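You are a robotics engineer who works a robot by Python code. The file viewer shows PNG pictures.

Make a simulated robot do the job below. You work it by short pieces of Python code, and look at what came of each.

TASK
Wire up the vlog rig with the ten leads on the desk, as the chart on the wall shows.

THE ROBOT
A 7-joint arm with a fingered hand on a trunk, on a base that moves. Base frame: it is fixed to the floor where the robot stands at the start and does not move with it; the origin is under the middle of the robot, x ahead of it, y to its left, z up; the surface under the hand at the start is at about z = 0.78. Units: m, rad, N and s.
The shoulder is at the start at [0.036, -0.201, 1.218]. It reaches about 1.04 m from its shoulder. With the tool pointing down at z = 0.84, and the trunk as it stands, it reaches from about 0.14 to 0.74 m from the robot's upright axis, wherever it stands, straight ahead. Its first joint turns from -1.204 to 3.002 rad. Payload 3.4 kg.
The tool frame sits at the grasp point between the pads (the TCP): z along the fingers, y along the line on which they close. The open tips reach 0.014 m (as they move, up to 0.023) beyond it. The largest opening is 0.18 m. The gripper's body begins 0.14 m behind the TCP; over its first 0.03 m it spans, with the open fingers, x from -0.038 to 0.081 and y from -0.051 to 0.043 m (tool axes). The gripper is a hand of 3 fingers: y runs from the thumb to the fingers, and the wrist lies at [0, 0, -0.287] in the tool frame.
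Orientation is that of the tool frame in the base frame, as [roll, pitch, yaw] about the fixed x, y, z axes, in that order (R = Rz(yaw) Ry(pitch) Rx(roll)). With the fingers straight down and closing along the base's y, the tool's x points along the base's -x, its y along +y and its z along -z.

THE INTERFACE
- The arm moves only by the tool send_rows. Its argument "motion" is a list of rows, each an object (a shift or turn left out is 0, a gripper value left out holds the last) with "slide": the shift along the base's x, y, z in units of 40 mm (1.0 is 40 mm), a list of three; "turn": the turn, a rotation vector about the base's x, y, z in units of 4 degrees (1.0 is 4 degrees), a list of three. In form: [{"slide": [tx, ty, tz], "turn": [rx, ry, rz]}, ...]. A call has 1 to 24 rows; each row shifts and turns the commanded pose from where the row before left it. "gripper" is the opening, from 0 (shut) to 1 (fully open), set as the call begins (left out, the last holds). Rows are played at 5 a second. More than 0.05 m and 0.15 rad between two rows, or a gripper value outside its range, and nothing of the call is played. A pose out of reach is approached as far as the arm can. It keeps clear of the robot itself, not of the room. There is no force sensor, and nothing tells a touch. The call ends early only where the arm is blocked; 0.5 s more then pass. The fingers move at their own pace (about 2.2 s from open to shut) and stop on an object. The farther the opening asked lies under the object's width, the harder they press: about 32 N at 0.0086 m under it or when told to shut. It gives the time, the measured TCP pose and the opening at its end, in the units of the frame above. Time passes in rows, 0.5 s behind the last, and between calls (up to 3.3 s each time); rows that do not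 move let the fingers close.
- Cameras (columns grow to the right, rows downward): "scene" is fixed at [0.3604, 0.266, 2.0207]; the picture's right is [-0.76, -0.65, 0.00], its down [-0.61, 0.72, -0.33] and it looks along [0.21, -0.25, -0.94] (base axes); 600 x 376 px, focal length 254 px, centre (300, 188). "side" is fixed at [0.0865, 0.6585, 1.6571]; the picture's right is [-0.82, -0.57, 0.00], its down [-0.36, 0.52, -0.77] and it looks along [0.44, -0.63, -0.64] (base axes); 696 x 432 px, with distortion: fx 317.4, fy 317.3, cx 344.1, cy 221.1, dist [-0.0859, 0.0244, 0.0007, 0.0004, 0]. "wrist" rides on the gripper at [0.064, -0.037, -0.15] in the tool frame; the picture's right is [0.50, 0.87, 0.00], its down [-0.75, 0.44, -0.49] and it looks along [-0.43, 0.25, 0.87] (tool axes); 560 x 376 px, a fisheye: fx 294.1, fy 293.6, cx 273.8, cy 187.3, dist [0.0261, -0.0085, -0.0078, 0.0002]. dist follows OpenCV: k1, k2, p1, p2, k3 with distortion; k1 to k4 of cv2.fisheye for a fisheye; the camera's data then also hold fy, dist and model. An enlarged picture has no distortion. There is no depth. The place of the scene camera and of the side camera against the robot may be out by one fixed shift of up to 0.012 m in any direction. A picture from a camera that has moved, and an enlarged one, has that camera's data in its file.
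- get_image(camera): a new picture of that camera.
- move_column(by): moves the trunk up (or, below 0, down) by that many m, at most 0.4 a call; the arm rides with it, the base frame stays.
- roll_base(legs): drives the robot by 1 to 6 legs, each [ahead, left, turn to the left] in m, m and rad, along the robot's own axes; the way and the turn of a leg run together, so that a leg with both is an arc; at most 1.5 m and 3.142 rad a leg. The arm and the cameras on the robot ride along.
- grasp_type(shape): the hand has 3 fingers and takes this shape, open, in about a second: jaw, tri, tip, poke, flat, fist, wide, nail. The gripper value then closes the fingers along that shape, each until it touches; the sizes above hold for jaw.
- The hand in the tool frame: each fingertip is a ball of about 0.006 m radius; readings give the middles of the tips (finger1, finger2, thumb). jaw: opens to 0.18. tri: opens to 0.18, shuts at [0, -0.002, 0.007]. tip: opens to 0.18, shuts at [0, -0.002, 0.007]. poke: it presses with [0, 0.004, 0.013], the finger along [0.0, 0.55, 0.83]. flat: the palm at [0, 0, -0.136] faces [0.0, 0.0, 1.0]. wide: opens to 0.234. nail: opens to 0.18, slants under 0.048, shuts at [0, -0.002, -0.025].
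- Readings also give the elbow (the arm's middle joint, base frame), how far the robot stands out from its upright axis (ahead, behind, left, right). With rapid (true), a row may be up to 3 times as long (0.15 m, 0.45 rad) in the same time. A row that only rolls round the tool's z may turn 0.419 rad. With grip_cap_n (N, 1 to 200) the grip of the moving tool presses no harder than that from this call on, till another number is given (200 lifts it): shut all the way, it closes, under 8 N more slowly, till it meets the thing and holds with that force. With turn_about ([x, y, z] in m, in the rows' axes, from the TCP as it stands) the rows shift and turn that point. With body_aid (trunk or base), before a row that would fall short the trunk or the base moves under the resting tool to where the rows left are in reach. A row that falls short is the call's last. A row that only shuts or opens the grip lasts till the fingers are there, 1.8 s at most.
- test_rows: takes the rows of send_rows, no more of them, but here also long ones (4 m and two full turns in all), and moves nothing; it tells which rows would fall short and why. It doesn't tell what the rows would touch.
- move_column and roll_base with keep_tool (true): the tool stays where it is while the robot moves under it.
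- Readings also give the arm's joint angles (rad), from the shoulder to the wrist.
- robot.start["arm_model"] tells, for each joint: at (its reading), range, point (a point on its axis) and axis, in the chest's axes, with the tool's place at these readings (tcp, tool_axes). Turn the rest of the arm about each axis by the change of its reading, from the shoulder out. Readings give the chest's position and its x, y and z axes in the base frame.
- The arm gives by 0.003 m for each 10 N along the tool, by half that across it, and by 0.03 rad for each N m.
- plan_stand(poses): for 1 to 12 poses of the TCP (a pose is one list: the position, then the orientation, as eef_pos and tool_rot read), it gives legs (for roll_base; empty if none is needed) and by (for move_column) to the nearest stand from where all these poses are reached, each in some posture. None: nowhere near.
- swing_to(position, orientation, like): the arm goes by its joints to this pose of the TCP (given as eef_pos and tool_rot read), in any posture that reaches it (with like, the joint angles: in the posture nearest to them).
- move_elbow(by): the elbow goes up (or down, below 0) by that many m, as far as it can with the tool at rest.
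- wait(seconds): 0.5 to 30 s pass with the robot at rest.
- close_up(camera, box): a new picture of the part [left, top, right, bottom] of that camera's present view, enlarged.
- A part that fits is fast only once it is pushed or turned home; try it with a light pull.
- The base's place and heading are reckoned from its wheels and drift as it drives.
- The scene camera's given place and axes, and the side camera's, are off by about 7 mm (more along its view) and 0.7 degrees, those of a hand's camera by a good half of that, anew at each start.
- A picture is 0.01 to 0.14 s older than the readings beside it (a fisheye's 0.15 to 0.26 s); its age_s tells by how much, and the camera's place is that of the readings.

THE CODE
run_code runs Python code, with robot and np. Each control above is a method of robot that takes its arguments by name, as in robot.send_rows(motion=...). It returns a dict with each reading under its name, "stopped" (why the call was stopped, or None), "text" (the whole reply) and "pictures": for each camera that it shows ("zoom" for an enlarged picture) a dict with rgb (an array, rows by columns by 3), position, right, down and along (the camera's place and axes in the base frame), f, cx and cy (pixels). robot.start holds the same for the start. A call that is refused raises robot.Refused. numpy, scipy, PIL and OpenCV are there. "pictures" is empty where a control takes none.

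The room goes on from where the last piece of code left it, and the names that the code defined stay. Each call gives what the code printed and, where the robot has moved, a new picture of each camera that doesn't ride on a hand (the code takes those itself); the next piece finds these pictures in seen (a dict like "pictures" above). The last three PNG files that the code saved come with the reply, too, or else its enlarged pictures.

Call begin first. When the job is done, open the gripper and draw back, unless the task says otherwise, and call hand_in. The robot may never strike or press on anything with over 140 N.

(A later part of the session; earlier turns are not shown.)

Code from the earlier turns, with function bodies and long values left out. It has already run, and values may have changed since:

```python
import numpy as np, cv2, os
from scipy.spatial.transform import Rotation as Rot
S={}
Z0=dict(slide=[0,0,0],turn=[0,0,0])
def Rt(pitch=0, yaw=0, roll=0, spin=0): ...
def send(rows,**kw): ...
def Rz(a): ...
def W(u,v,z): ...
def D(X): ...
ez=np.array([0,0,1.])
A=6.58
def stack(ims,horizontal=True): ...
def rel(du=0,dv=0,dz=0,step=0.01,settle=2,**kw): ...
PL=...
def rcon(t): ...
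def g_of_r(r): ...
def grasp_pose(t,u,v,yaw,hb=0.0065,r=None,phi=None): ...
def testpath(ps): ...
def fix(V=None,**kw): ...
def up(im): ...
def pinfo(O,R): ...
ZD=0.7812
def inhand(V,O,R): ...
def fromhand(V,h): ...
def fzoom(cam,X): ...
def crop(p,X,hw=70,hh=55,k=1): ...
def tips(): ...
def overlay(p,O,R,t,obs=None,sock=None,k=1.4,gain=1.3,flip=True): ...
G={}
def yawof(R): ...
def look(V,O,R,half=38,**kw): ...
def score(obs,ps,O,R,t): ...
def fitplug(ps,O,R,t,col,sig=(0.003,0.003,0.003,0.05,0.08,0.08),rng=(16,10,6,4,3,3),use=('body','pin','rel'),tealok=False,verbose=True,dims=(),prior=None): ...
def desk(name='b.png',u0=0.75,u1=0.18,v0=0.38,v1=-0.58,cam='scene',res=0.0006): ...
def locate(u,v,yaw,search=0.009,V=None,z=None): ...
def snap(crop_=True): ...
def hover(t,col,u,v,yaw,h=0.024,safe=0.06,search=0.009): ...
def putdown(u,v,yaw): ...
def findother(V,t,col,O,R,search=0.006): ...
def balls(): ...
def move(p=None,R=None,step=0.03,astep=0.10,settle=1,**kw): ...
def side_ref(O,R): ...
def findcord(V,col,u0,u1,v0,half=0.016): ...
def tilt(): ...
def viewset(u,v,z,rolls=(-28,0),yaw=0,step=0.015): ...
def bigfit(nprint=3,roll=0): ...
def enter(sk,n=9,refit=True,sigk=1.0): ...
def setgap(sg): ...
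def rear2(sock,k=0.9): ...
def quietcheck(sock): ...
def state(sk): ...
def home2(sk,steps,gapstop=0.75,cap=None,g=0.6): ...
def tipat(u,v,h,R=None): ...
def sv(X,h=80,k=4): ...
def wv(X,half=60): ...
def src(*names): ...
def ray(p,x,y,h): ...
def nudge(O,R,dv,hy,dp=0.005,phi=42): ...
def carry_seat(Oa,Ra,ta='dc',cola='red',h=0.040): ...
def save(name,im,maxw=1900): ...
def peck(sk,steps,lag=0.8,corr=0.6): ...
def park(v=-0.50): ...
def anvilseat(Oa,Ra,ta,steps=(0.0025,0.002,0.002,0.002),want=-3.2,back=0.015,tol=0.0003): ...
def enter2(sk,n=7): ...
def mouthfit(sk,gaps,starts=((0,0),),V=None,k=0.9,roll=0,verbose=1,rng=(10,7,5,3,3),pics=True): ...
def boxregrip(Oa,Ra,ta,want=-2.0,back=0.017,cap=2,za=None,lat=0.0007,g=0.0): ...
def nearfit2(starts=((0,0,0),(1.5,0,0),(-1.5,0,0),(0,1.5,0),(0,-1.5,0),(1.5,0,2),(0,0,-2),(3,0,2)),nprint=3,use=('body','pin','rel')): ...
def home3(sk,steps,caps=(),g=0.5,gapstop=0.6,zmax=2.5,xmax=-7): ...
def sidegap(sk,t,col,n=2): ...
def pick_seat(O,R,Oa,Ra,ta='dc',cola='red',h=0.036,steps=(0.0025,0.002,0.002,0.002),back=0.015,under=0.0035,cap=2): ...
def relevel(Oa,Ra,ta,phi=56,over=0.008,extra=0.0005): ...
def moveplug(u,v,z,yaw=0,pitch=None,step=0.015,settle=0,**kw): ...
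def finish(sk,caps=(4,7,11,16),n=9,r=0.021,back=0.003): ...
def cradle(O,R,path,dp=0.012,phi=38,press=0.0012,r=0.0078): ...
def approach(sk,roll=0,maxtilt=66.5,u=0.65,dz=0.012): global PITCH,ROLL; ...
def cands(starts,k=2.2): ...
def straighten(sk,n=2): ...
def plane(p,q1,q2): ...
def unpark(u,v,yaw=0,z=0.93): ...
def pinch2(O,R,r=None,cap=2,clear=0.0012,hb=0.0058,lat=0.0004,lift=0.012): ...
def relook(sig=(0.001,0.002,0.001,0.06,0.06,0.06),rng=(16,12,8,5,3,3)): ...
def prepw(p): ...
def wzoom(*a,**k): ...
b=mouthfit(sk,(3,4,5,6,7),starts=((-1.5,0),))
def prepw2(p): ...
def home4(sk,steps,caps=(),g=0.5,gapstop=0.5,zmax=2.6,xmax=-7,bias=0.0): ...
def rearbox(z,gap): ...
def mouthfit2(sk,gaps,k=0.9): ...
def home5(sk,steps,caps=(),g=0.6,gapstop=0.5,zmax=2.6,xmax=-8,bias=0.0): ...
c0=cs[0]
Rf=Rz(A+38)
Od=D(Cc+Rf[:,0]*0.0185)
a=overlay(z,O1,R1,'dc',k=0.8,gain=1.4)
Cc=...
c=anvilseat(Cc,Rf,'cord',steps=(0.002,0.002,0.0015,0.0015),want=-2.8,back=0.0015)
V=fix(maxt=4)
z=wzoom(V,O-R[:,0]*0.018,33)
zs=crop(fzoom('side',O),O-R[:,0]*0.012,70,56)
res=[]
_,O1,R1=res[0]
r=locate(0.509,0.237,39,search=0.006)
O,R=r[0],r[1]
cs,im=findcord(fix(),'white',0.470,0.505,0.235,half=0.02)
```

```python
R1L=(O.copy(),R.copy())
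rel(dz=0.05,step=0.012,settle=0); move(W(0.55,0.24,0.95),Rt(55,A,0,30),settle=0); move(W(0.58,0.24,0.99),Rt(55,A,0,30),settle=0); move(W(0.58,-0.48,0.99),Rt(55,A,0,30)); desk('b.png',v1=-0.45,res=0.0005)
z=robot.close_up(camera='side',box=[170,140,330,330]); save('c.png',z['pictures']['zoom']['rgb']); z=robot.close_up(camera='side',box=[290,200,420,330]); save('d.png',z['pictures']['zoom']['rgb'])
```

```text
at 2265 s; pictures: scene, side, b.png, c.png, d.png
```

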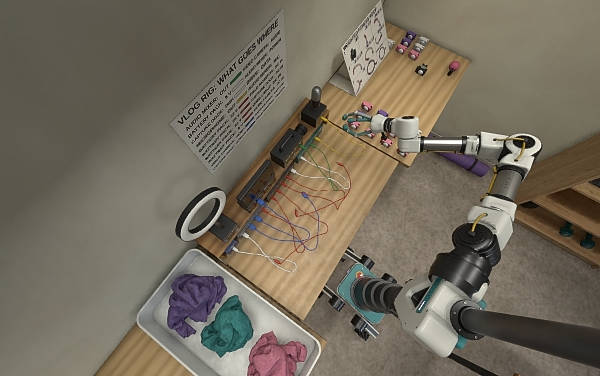

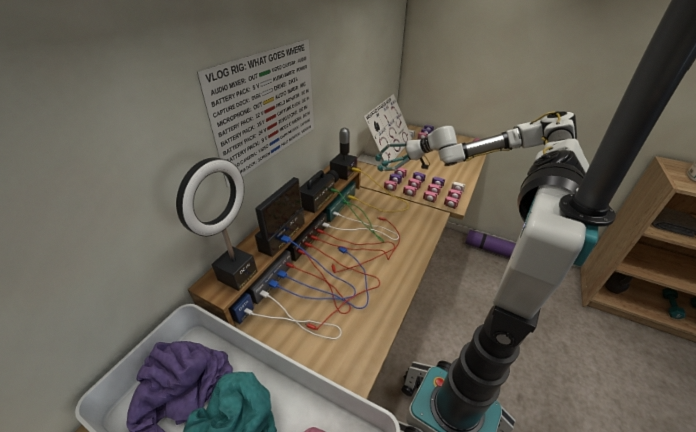

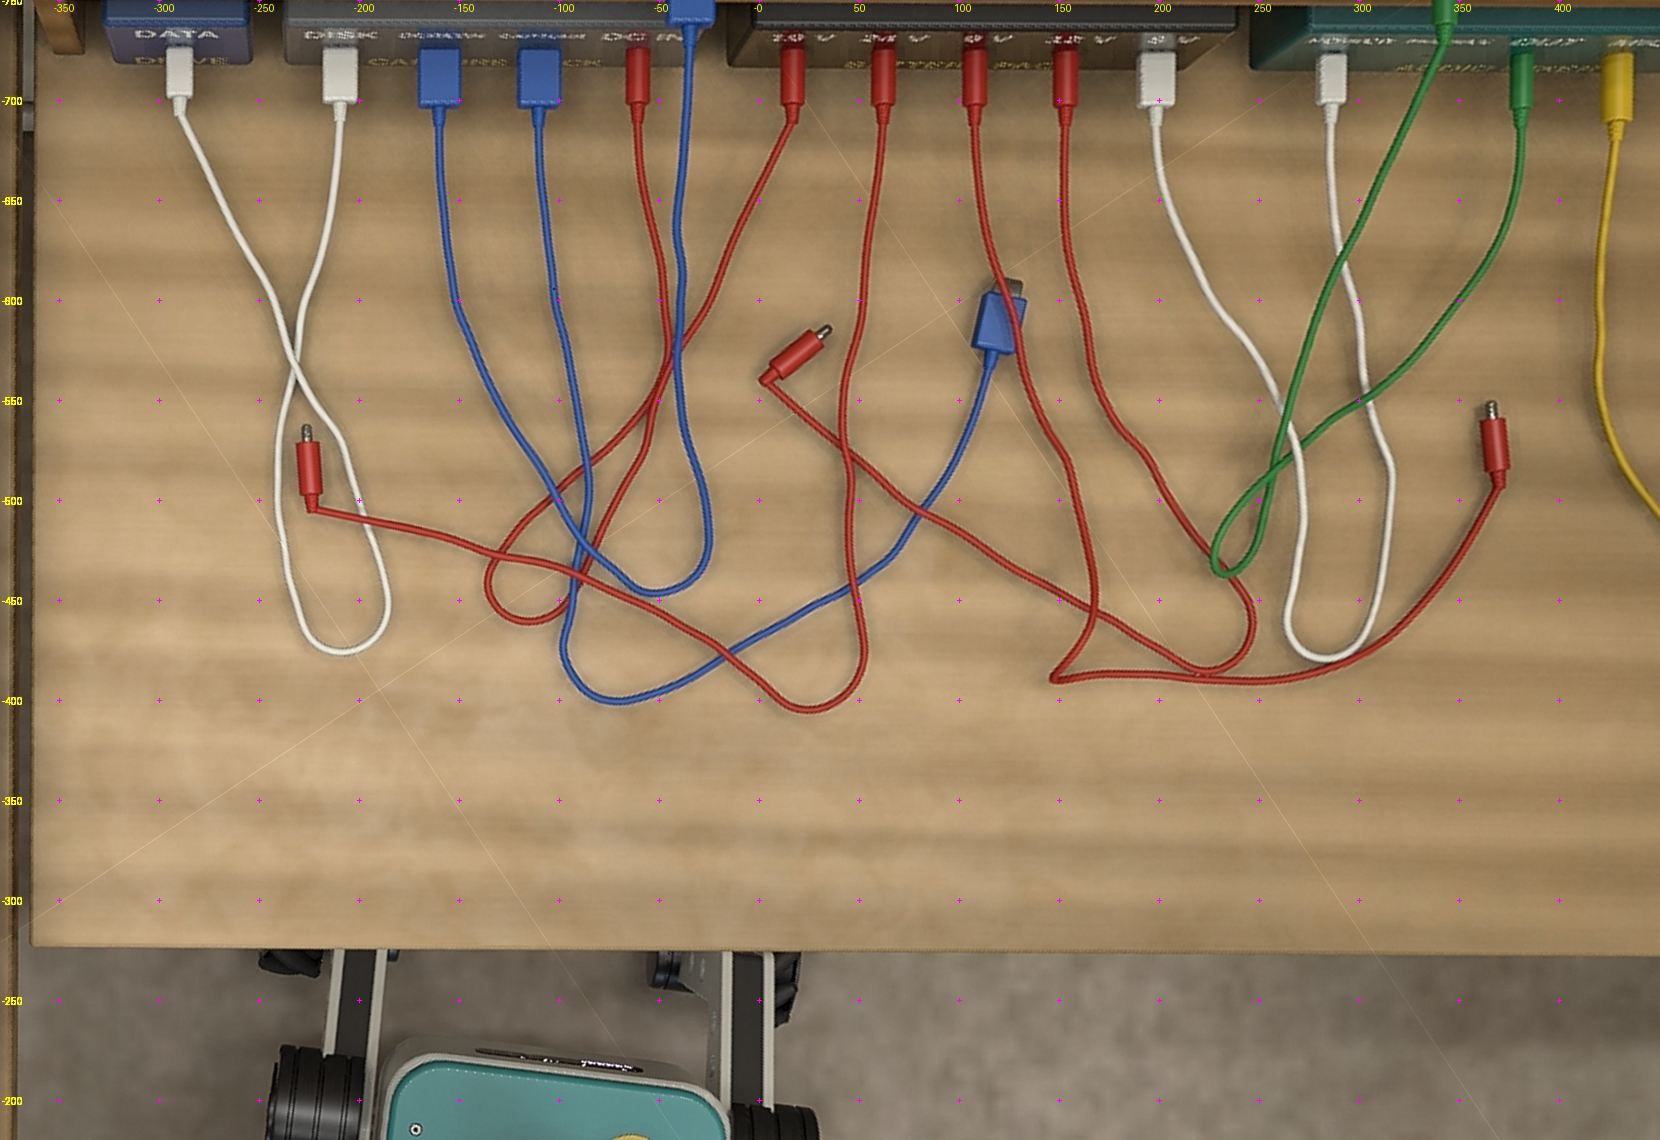

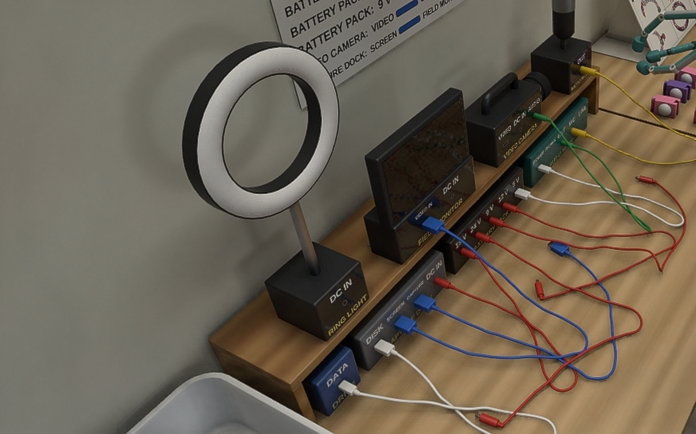

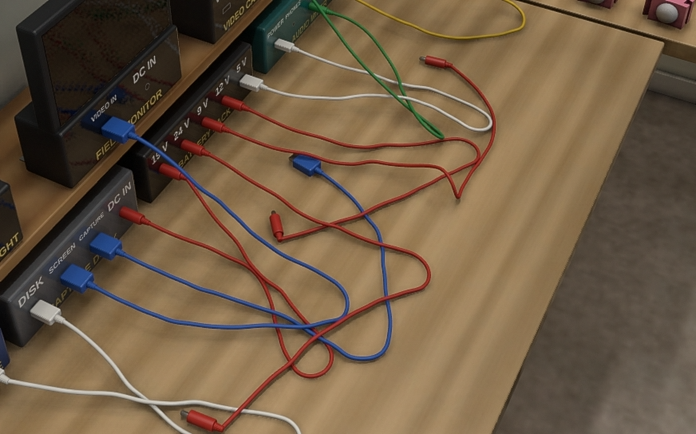

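```python
unpark(0.56,-0.12,-6,z=0.90)
r=hover('hdmi','blue',0.588,-0.1215,-6,h=0.03); OB,RB=r[0].copy(),r[1].copy(); V=fix(); z=wzoom(V,OB-RB[:,0]*0.014,70)
save('a.png',stack([r[2],up(z['rgb']),overlay(crop(fzoom('side',OB),OB-RB[:,0]*0.012,70,60),OB,RB,'hdmi',k=4.6,flip=False)])); print(np.round(S['joint angles'],2),D(np.array(S['elbow'])))
```

```text
coarse [ 590.4 -126.7  -11.4] -0.83
 fit 0body:159/176 0rel:33/36 sd [0.35 0.07 0.12 0.21 0.16 0.15]
O [ 591.  -127.1  786.7] yaw -12.3 pitch(up) -0.3 roll -0.1
[ 0.66  0.78 -1.47  2.06 -0.27 -1.25  0.52] [ 0.1493 -0.4035  1.0297]
at 2273 s; pictures: scene, side, a.png
```

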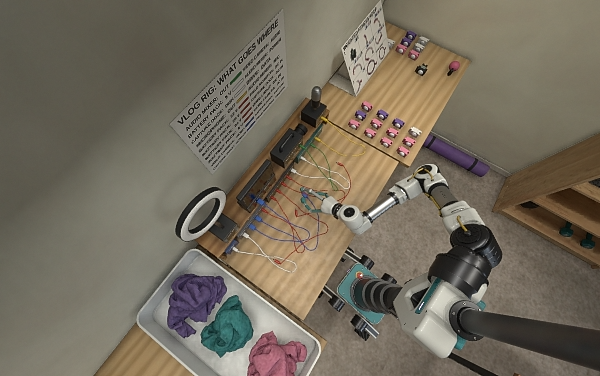

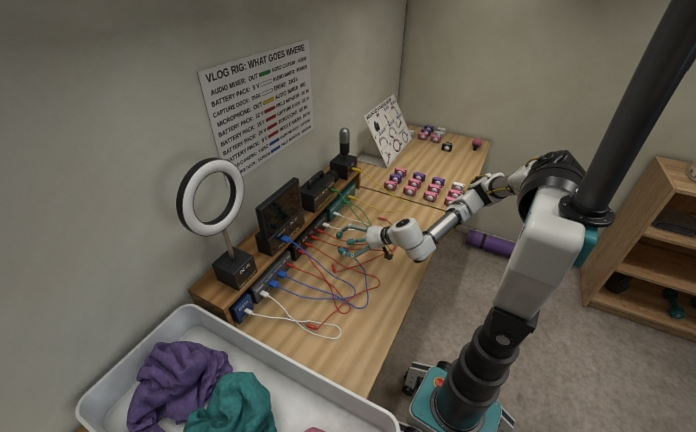

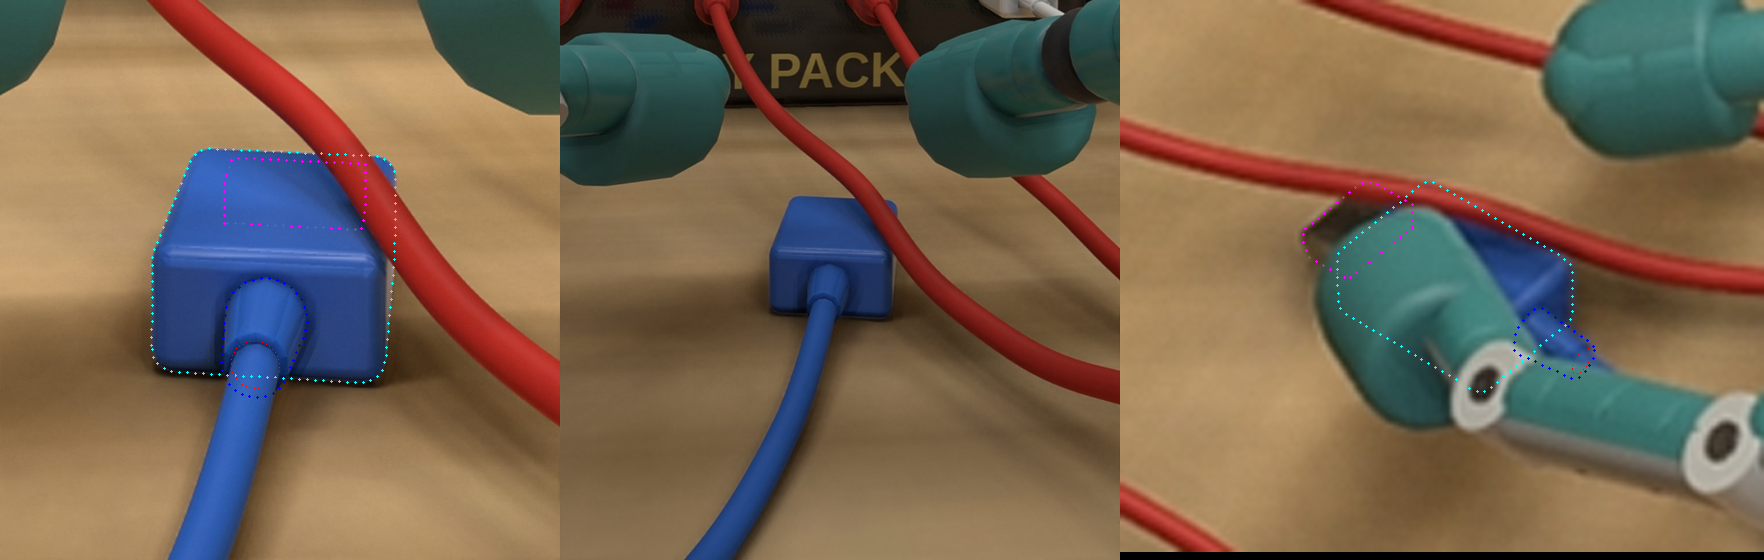

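```python
rel(dz=0.06,step=0.015,settle=0); move(W(0.54,-0.1,0.92),Rt(55,A,0,30),settle=0); move(W(0.50,0.215,0.92),Rt(55,A+6,0,30),settle=0)
r=hover('dc','red',0.5144,0.2171,6); O,R=r[0],r[1]; save('a.png',r[2])
def edgepose(OB,RB,side=1,inside=0.0002,back=0.019):
    m=PL['hdmi']; yaw=yawof(RB); Rl=Rz(A+yaw); return OB-Rl[:,0]*back+Rl[:,1]*side*(m['w']/2-0.002-inside),Rl
Ce,Re=edgepose(OB,RB); print((D(Ce)*1000).round(1))
Hs=G['H']; R_=Re@Rot.from_euler('x',-18,degrees=True).as_matrix()
pg,Rg=grasp_pose('dc',*D(Ce+Re[:,0]*0.02)[:2],yawof(Re),hb=0.015); Q=Rot.from_rotvec(Re[:,0]*np.radians(-18)).as_matrix()
print(testpath([(W(0.52,0.2,0.875),Rt(55,A,0,30)),(W(0.53,-0.05,0.875),Rt(55,A-10,0,30)),(pg+ez*0.03,Q@Rg),(pg,Q@Rg)]))
```

```text
coarse [515.  218.4   4.6] -0.89
 fit 0body:127/130 0rel:42/42 sd [0.5  0.06 0.15 0.01 0.18 0.1 ]
O [516.  218.6 786.9] yaw 4.7 pitch(up) 0.2 roll -0.0
[ 574.2 -115.   786.7]
every row is in reach
fingertips at the last pose, as now bent (base frame): [[0.583, -0.039, 0.791], [0.598, -0.049, 0.817], [0.58, -0.07, 0.801]]
at 2281 s; pictures: scene, side, a.png
```

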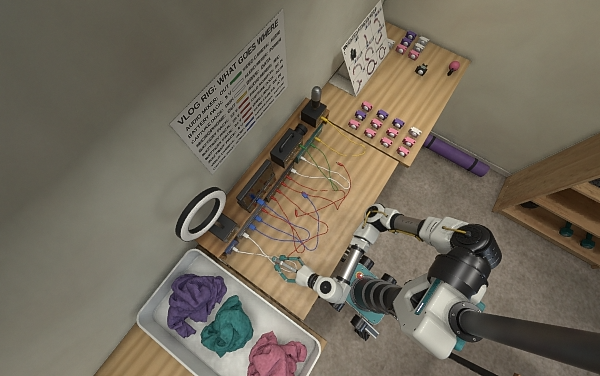

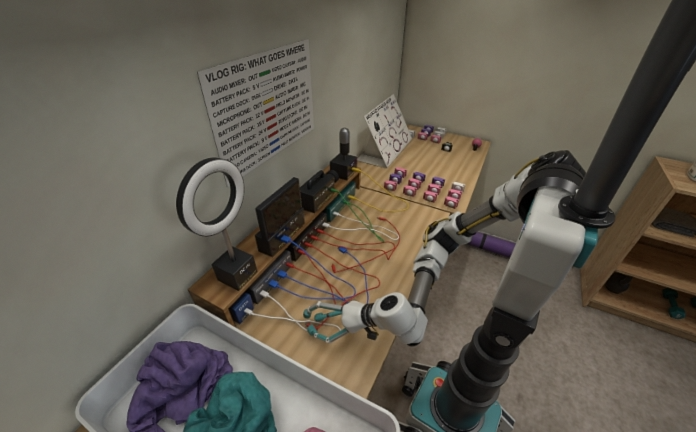

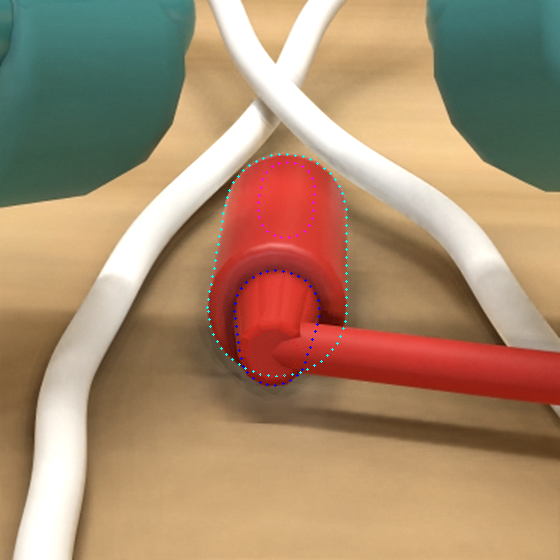

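```python
save('a.png',pinch2(O,R,hb=0.0054,lat=0.0003,r=rcon('dc')-0.0031))
```

```text
servo [ 0.6  -0.28  0.64] [-0.23  0.    0.11] 45
 servo [-0.6  -0.88  0.6 ] [ 0.15 -0.32  0.09] 48
 servo [-0.61  0.6   0.82] [0.08 0.11 0.16] 48
 down (array([-0.6 ,  0.59,  1.58]), array([0.22, 0.01, 0.26])) [12.4 15.5 14.5]
 fit 0body:114/117 0rel:36/38 sd [0.5  0.05 0.08 0.01 0.15 0.1 ]
O [515.6 218.9 786.8] yaw 4.5 pitch(up) 0.1 roll 0.0
 fit 0body:67/67 0rel:35/36 sd [0.57 0.06 0.09 0.01 0.15 0.17]
balls in plug frame [[-19.5, 11.5, 3.9], [-10.6, 2.5, 15.9], [-18.6, -10.0, 0.9]]
[11.4 11.3 12.3] [ 0.05  0.89 -0.28]
2292.9 sc 178 O [518.  216.4 796.7] yaw -0.1 pitch(up) -1.6 roll 0.0 [11.7 11.3 13.7] n 44
balls in plug frame [[-20.1, 11.7, 3.2], [-11.0, 2.8, 16.9], [-19.8, -10.6, 1.2]]
at 2293 s; pictures: scene, side, a.png
```

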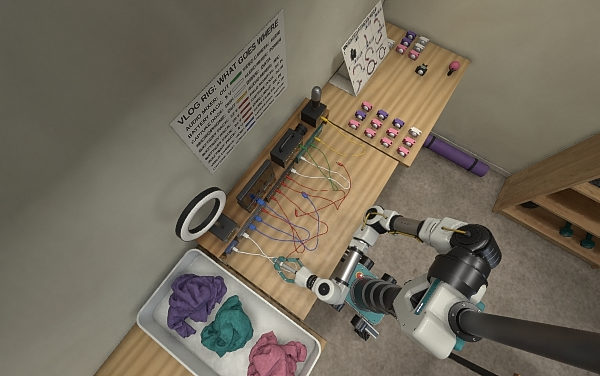

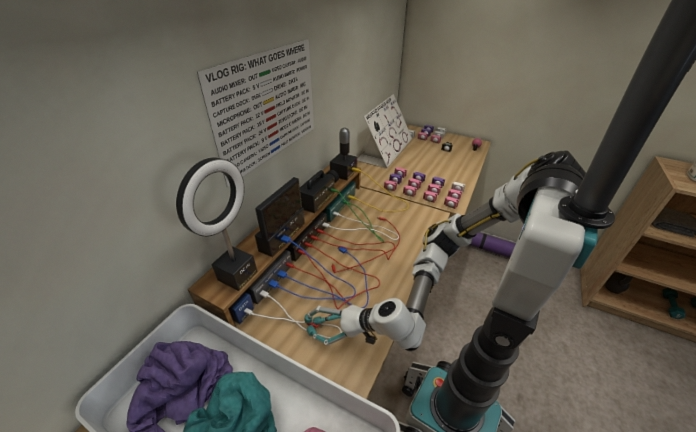

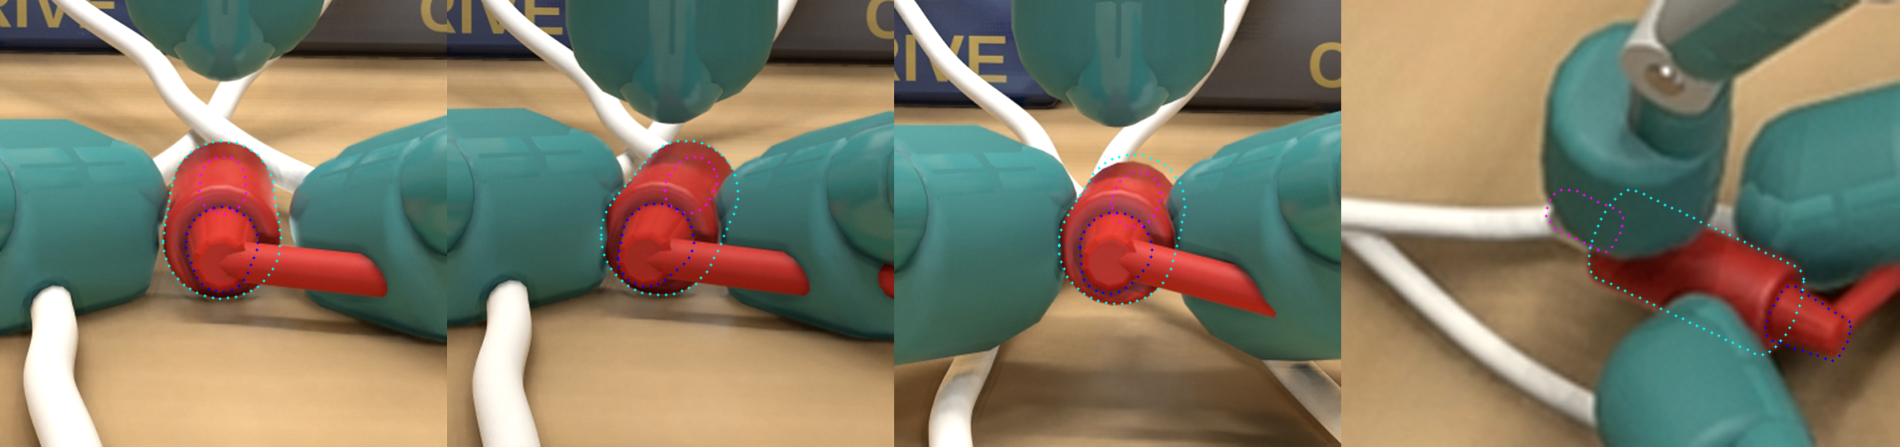

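```python
moveplug(0.535,0.272,ZD+0.02,8,step=0.008); r=putdown(0.535,0.275,8); O,R=r[0],r[1]
save('a.png',pinch2(O,R,hb=0.0054,lat=0.0003,r=rcon('dc')-0.0031))
```

```text
coarse [532.3 274.7   9. ] -0.87
 fit 0body:102/107 0rel:41/44 sd [0.63 0.14 0.16 0.01 0.17 0.11]
O [534.  274.9 786.7] yaw 8.6 pitch(up) 0.3 roll 0.0
 servo [0.67 0.52 2.84] [-0.21  0.06  0.31] 46
 servo [ 0.07 -0.53  0.51] [-0.11  0.06  0.1 ] 43
 servo [ 0.39 -0.26 -0.18] [ 0.15 -0.18 -0.33] 41
 down (array([0.56, 0.47, 0.61]), array([ 0.16, -0.35,  0.17])) [14.8 14.8 15.1]
 fit 0body:107/107 0rel:35/40 sd [0.5  0.08 0.08 0.01 0.14 0.11]
O [533.7 275.  786.6] yaw 8.6 pitch(up) 0.2 roll -0.0
 fit 0body:54/59 0rel:36/38 sd [0.58 0.1  0.09 0.01 0.15 0.14]
balls in plug frame [[-18.0, 11.0, 1.0], [-10.6, 0.6, 12.9], [-18.9, -10.2, 1.1]]
[11.9  8.6 12.1] [ 0.5   0.24 -0.59]
2310.9 sc 214 O [534.8 274.6 799.7] yaw 5.5 pitch(up) -1.8 roll 0.0 [11.9  8.6 12.8] n 41
balls in plug frame [[-19.4, 11.2, 1.4], [-12.3, 0.9, 13.5], [-19.8, -10.3, 0.1]]
at 2311 s; pictures: scene, side, a.png
```

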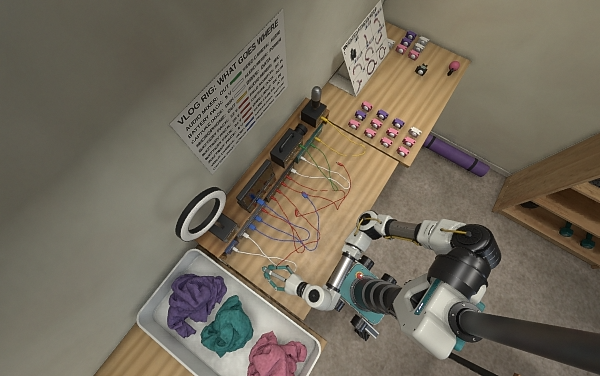

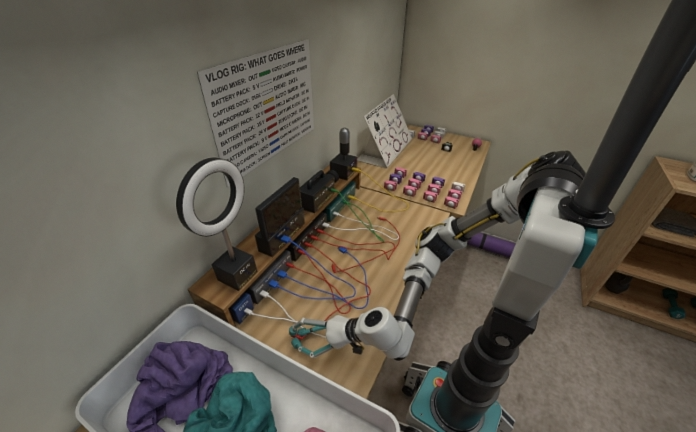

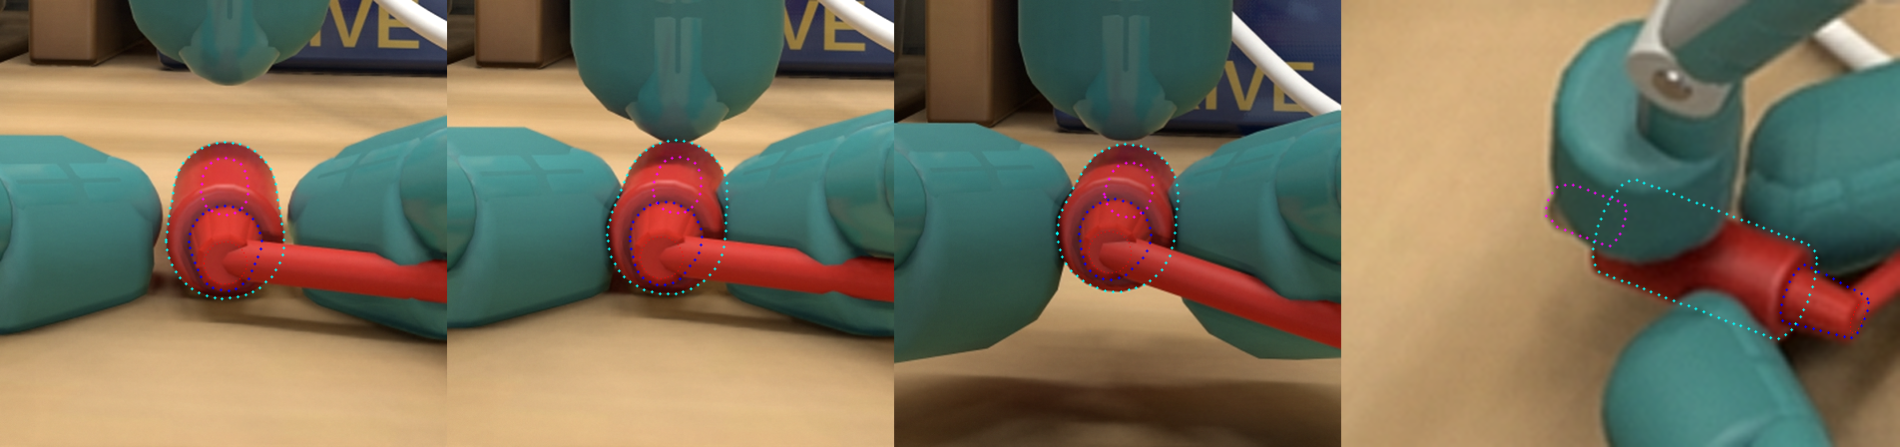

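```python
PITCH=0; ROLL=0; ims=[]
moveplug(0.54,0.268,0.84,6,step=0.012); moveplug(0.55,0.20,0.878,4,step=0.015); moveplug(0.555,0.05,0.882,0,step=0.018,settle=0); print(tips()); ims.append(snap())
moveplug(0.56,-0.05,0.878,-6,step=0.018); ims.append(snap())
ROLL=-18; Od=D(Ce+Re[:,0]*0.02); moveplug(Od[0],Od[1],0.822,yawof(Re),step=0.012,settle=3); ims.append(snap()); save('c.png',stack(ims))
V=fix(maxt=4); O,R=fromhand(V,G['H']); O1,R1,z=look(V,O,R,sig=(0.001,0.002,0.002,0.002,0.05,0.05),rng=(14,10,8,5,3,3)); print(pinfo(O1,R1)); G['H']=inhand(V,O1,R1); G['O'],G['R'],G['V']=O1,R1,V; balls(); a=overlay(z,O1,R1,'dc',k=0.8,gain=1.4)
OB2,RB2,b=findother(V,'hdmi','blue',OB,RB,search=0.004); save('a.png',stack([a,cv2.resize(b,None,fx=0.8,fy=0.8)])); desk('b.png',v1=-0.3,res=0.0006)
```

```text
[11.3 10.6 10.9]
2316.3 sides [11.3 10.9] top 10.6 z [7.6 7.  7.5] 0.0082
2318.1 sides [11.3 10.9] top 10.6 z [7.6 7.  7.5] 0.0082
2320.4 sides [11.3 10.9] top 10.6 z [7.6 7.  7.5] 0.0082
Traceback (most recent call last):
  File "code368", line 5, in <module>
    V=fix(maxt=4); O,R=fromhand(V,G['H']); O1,R1,z=look(V,O,R,sig=(0.001,0.002,0.002,0.002,0.05,0.05),rng=(14,10,8,5,3,3)); print(pinfo(O1,R1)); G['H']=inhand(V,O1,R1); G['O'],G['R'],G['V']=O1,R1,V; balls(); a=overlay(z,O1,R1,'dc',k=0.8,gain=1.4)
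                                                   ~~~~^^^^^^^^^^^^^^^^^^^^^^^^^^^^^^^^^^^^^^^^^^^^^^^^^^^^^^^^^^^^^^^^^^^
  File "code41", line 5, in look
    z=wzoom(V,O-R[:,0]*PL[G['t']]['L']*0.6,half); O1,R1,_=fitplug([z],O,R,G['t'],G['col'],**kw); return O1,R1,z
                                                          ~~~~~~~^^^^^^^^^^^^^^^^^^^^^^^^^^^^^^
  File "code49", line 51, in fitplug
    PR=prims(t); w0=np.concatenate([np.full(len(o[2]),o[7]) for o in obs]); k=6+nd
                    ~~~~~~~~~~~~~~^^^^^^^^^^^^^^^^^^^^^^^^^^^^^^^^^^^^^^^^
ValueError: need at least one array to concatenate
at 2320 s; pictures: scene, side, c.png
```

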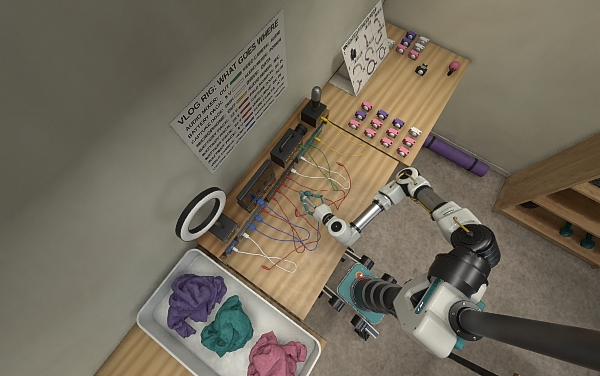

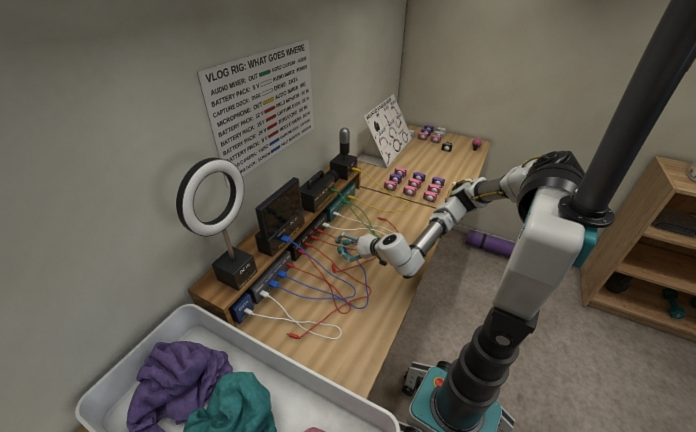

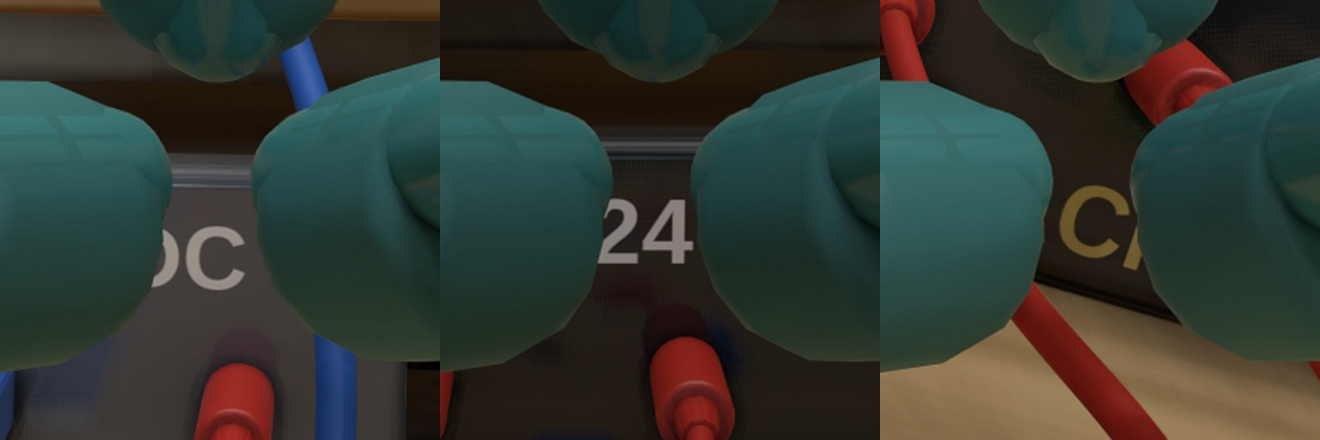

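```python
ROLL=0; rel(dz=0.05,step=0.015,settle=0); move(W(0.55,-0.1,0.95),Rt(55,A,0,30),settle=2); desk('b.png',v1=-0.3,res=0.0005)
move(W(0.53,0.27,0.93),Rt(55,A+6,0,30),settle=0)
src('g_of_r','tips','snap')
```

```text
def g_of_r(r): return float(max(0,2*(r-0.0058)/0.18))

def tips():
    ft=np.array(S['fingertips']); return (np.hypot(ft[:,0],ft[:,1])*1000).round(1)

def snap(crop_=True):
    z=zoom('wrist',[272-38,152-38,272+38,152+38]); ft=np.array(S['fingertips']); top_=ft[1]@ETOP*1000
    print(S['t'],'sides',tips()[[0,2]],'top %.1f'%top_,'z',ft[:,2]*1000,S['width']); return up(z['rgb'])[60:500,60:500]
at 2326 s; pictures: scene, side, b.png
```

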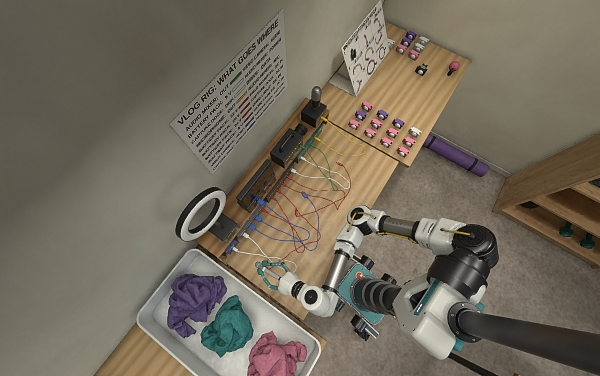

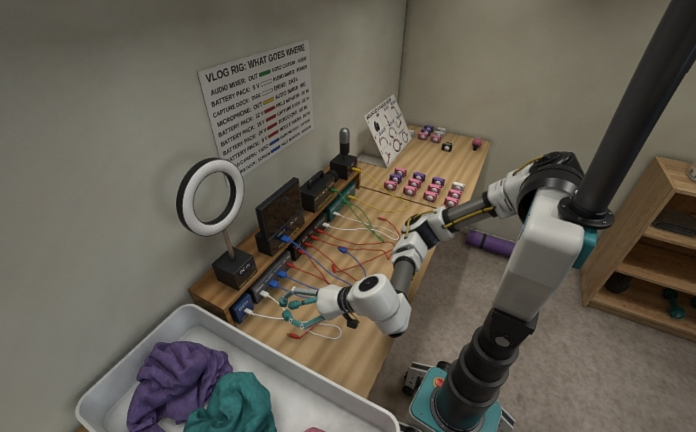

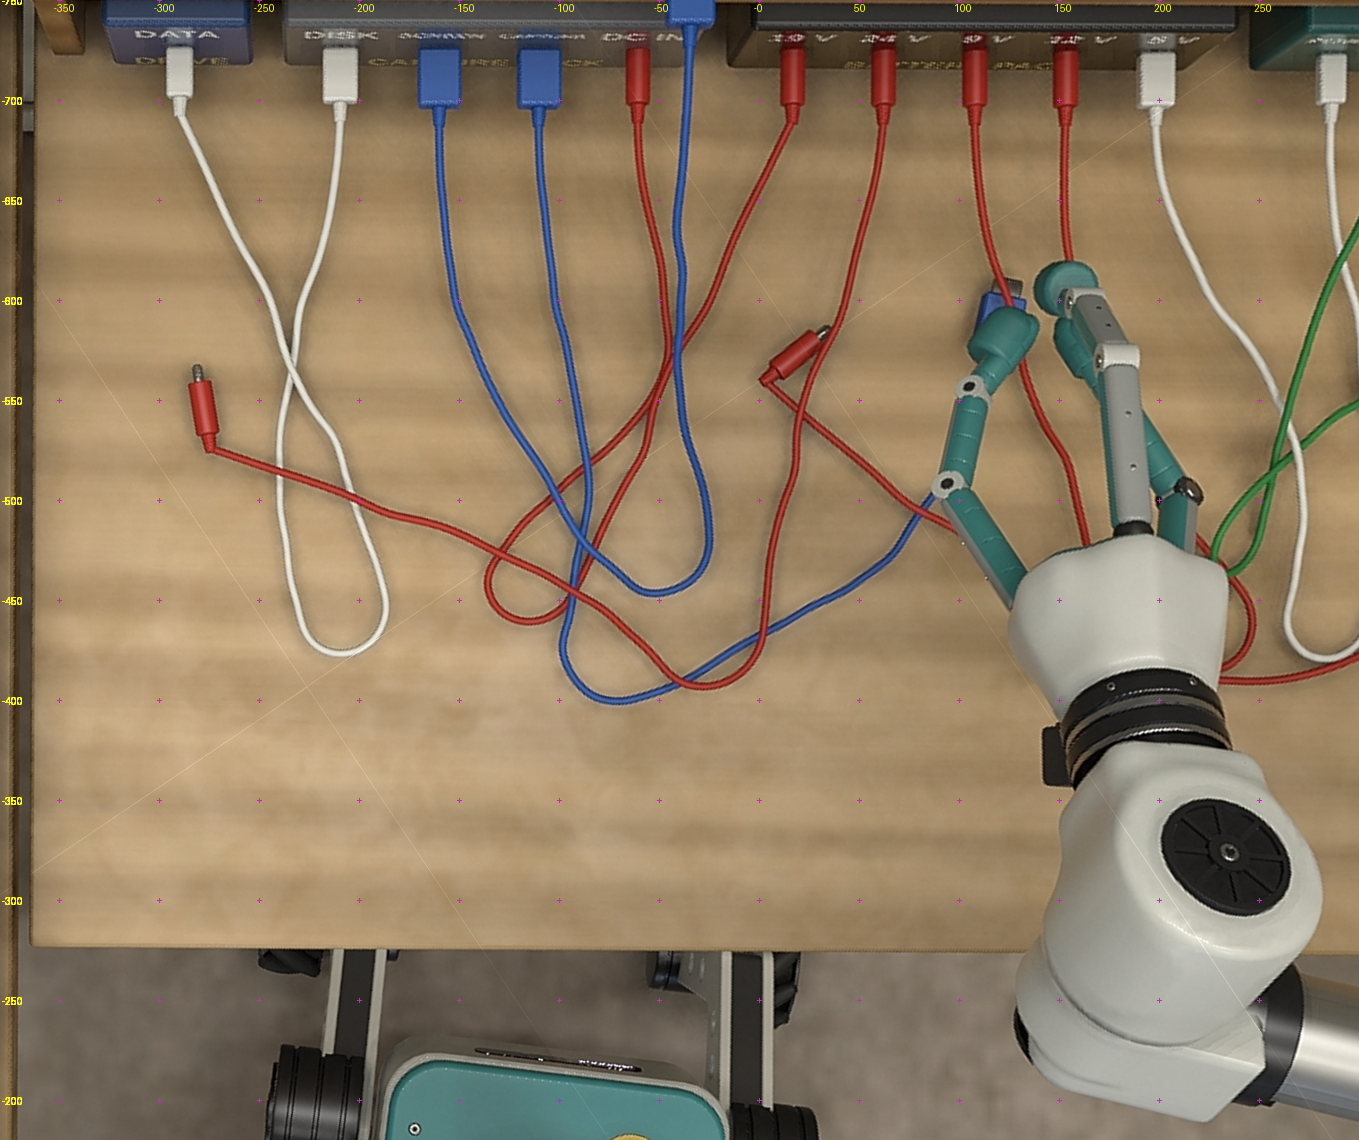

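```python
r=hover('dc','red',0.545,0.274,8); O,R=r[0],r[1]
a=pinch2(O,R,hb=0.0054,lat=0.0003,r=rcon('dc')-0.0027,cap=6,lift=0.008); save('a.png',a)
def padz():
    V=fix(maxt=3); O,R=fromhand(V,G['H'])
    try: O1,R1,z=look(V,O,R,sig=(0.0008,0.002,0.002,0.002,0.05,0.05),rng=(14,10,8,5,3,3),verbose=False)
    except Exception: print('LOST'); return None
    G['H']=inhand(V,O1,R1); G['O'],G['R'],G['V']=O1,R1,V; b=((np.array(S['fingertips'])-G['H'][0])@G['H'][1]*1000)
    print('%.1f'%S['t'],pinfo(O1,R1),'pads z %.1f %.1f x %.1f top z %.1f'%(b[0,2],b[2,2],b[[0,2],0].mean(),b[1,2]),tips()); return overlay(z,O1,R1,G['t'],k=0.6,gain=1.4)
ims=[]
for du,dv in ((0.02,0.015),(-0.02,-0.015),(0.02,0.015),(-0.02,-0.015)):
    rel(du=du,dv=dv,step=0.012,settle=4); im=padz()
    if im is None: break
    ims.append(im)
if ims: save('b.png',stack(ims))
```

```text
coarse [544.2 271.9   9.8] -0.87
 fit 0body:103/104 0rel:37/40 sd [0.55 0.08 0.17 0.01 0.18 0.12]
O [545.9 272.2 786.6] yaw 9.9 pitch(up) 0.4 roll -0.0
 servo [ 0.99 -0.31 -0.06] [ 0.03 -0.06 -0.1 ] 50
 servo [-0.7   0.18  0.16] [ 0.06 -0.15  0.13] 48
 down (array([ 0.13, -0.37,  0.44]), array([ 0.07, -0.26,  0.14])) [15.5 15.2 13.8]
 fit 0body:112/112 0rel:41/45 sd [0.5  0.09 0.08 0.01 0.14 0.1 ]
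O [545.2 272.3 786.5] yaw 10.0 pitch(up) 0.2 roll -0.0
 fit 0body:19/19 0rel:34/37 sd [0.61 0.12 0.13 0.01 0.26 0.2 ]
balls in plug frame [[-18.9, 10.1, 2.2], [-13.9, 1.5, 10.6], [-17.3, -9.4, 1.5]]
[10.7  4.8 11.1] [ 0.29  0.08 -1.  ]
2339.4 sc 171 O [546.4 271.8 794.5] yaw 7.6 pitch(up) -3.9 roll -0.0 [11.8  6.8 11.7] n 49
balls in plug frame [[-19.2, 11.2, 1.0], [-14.9, 0.6, 12.9], [-19.1, -9.3, 0.6]]
2340.9 O [566.1 286.3 795.7] yaw 9.3 pitch(up) -1.2 roll 0.1 pads z 2.2 1.8 x -19.0 top z 13.8 [11.8  6.8 11.7]
2342.4 O [545.9 270.7 795.5] yaw 9.0 pitch(up) -1.4 roll 0.1 pads z 2.1 1.8 x -18.9 top z 13.8 [11.8  6.8 11.7]
2343.9 O [566.8 285.3 796. ] yaw 9.2 pitch(up) -1.2 roll 0.0 pads z 2.2 1.8 x -18.9 top z 13.9 [11.8  6.8 11.7]
2345.4 O [546.5 270.4 795.5] yaw 9.0 pitch(up) -1.4 roll 0.1 pads z 2.1 1.8 x -18.9 top z 13.9 [11.8  6.8 11.7]
at 2345 s; pictures: scene, side, a.png, b.png
```

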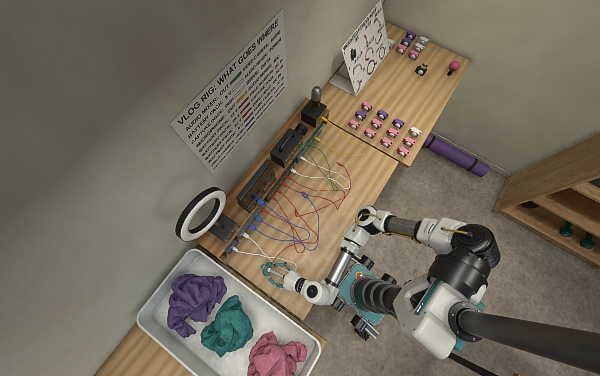

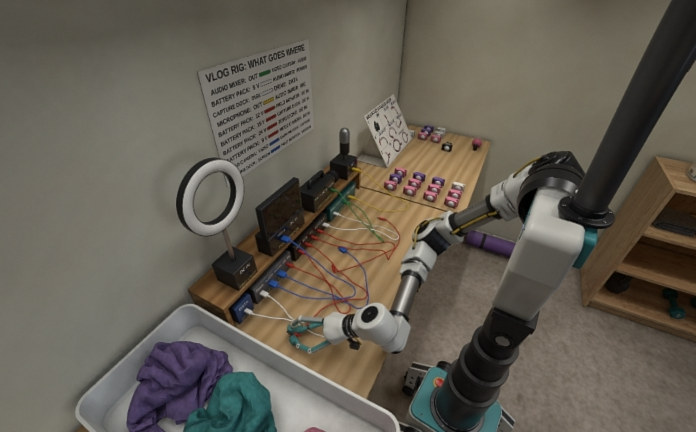

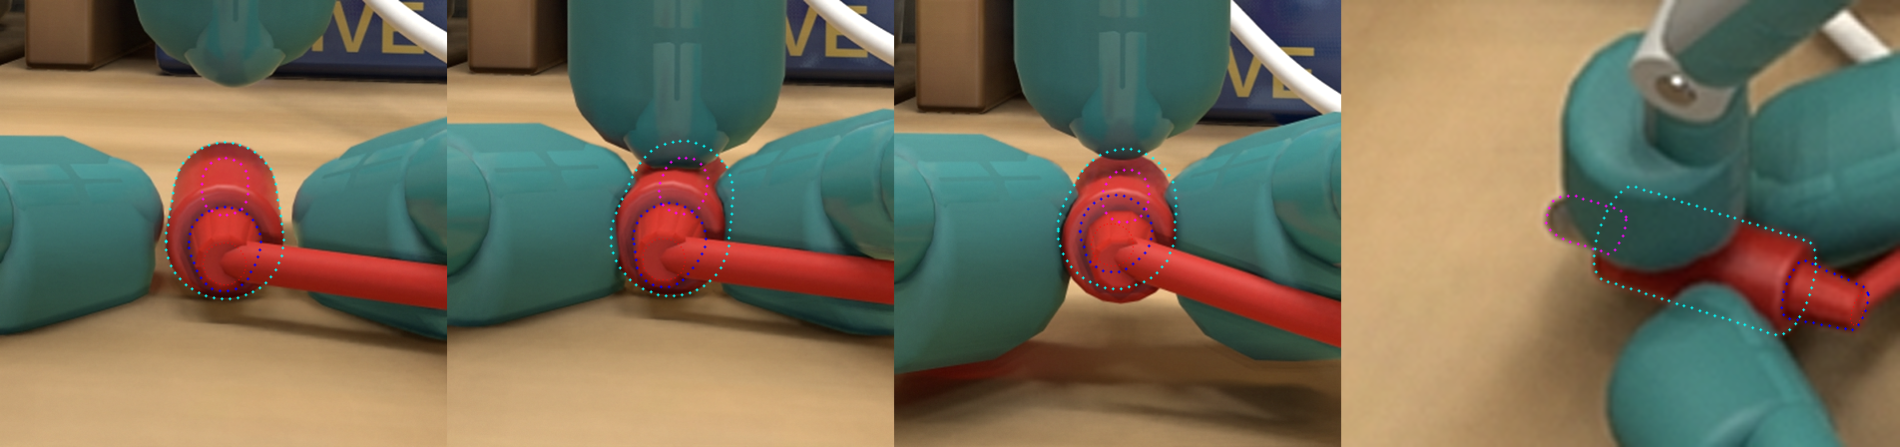

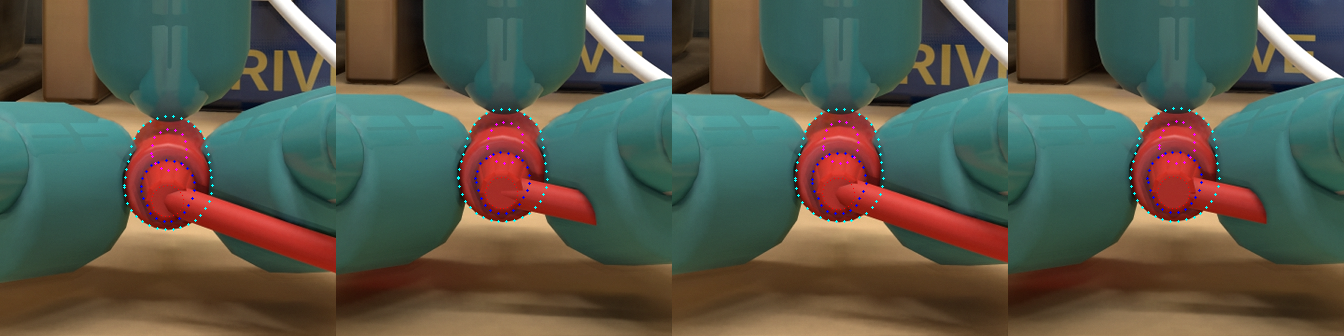

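```python
PITCH=0; ROLL=0; ims=[]; okc=True
for u,v,z,yw in ((0.555,0.272,0.825,9),(0.56,0.255,0.865,8),(0.56,0.19,0.882,5),(0.56,0.10,0.885,2),(0.56,0.0,0.885,-2),(0.565,-0.07,0.87,-7)):
    moveplug(u,v,z,yw,step=0.012,settle=2); im=padz()
    if im is None: okc=False; break
    ims.append(im)
if ims: save('c.png',stack(ims))
if okc:
    ROLL=-18; Od=D(Ce+Re[:,0]*0.02); moveplug(Od[0],Od[1],0.822,yawof(Re),step=0.01,settle=3); a=padz()
    OB2,RB2,b=findother(G['V'],'hdmi','blue',OB,RB,search=0.004); save('a.png',stack([a,cv2.resize(b,None,fx=0.8,fy=0.8)]))
desk('b.png',v1=-0.3,res=0.0006)
```

```text
2346.6 O [554.1 272.7 822.8] yaw 9.1 pitch(up) -0.1 roll -0.2 pads z 2.1 1.8 x -18.9 top z 13.8 [11.8  6.8 11.7]
2347.9 O [560.6 255.8 864.1] yaw 8.0 pitch(up) 0.2 roll 0.1 pads z 2.1 1.8 x -18.8 top z 13.8 [11.8  6.8 11.7]
2349.6 O [559.4 191.1 884. ] yaw 4.2 pitch(up) -1.3 roll 0.1 pads z 2.3 1.9 x -19.0 top z 14.1 [11.8  6.8 11.7]
2351.7 O [559.8 101.3 886.1] yaw 2.8 pitch(up) 0.1 roll 0.1 pads z 2.2 1.8 x -18.8 top z 14.0 [11.8  6.8 11.7]
2354.0 O [560.6  -1.4 884.2] yaw -2.1 pitch(up) 0.3 roll -0.3 pads z 2.2 1.8 x -18.7 top z 14.0 [11.8  6.8 11.7]
2355.8 O [565.1 -71.  871.1] yaw -7.2 pitch(up) 0.1 roll 0.1 pads z 2.2 1.8 x -18.7 top z 14.0 [11.8  6.8 11.7]
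2358.1 O [ 593.7 -118.4  822.1] yaw -12.3 pitch(up) -2.1 roll -18.0 pads z 3.1 1.4 x -18.0 top z 13.7 [11.6  6.8 11.7]
 coarse [ 589.9 -127.3  -14. ] -0.87
 fit 0body:150/153 0rel:30/39 sd [0.34 0.09 0.11 0.2  0.14 0.18]
O [ 591.4 -128.   786.5] yaw -14.0 pitch(up) -0.2 roll -0.8
at 2358 s; pictures: scene, side, c.png, a.png, b.png
```

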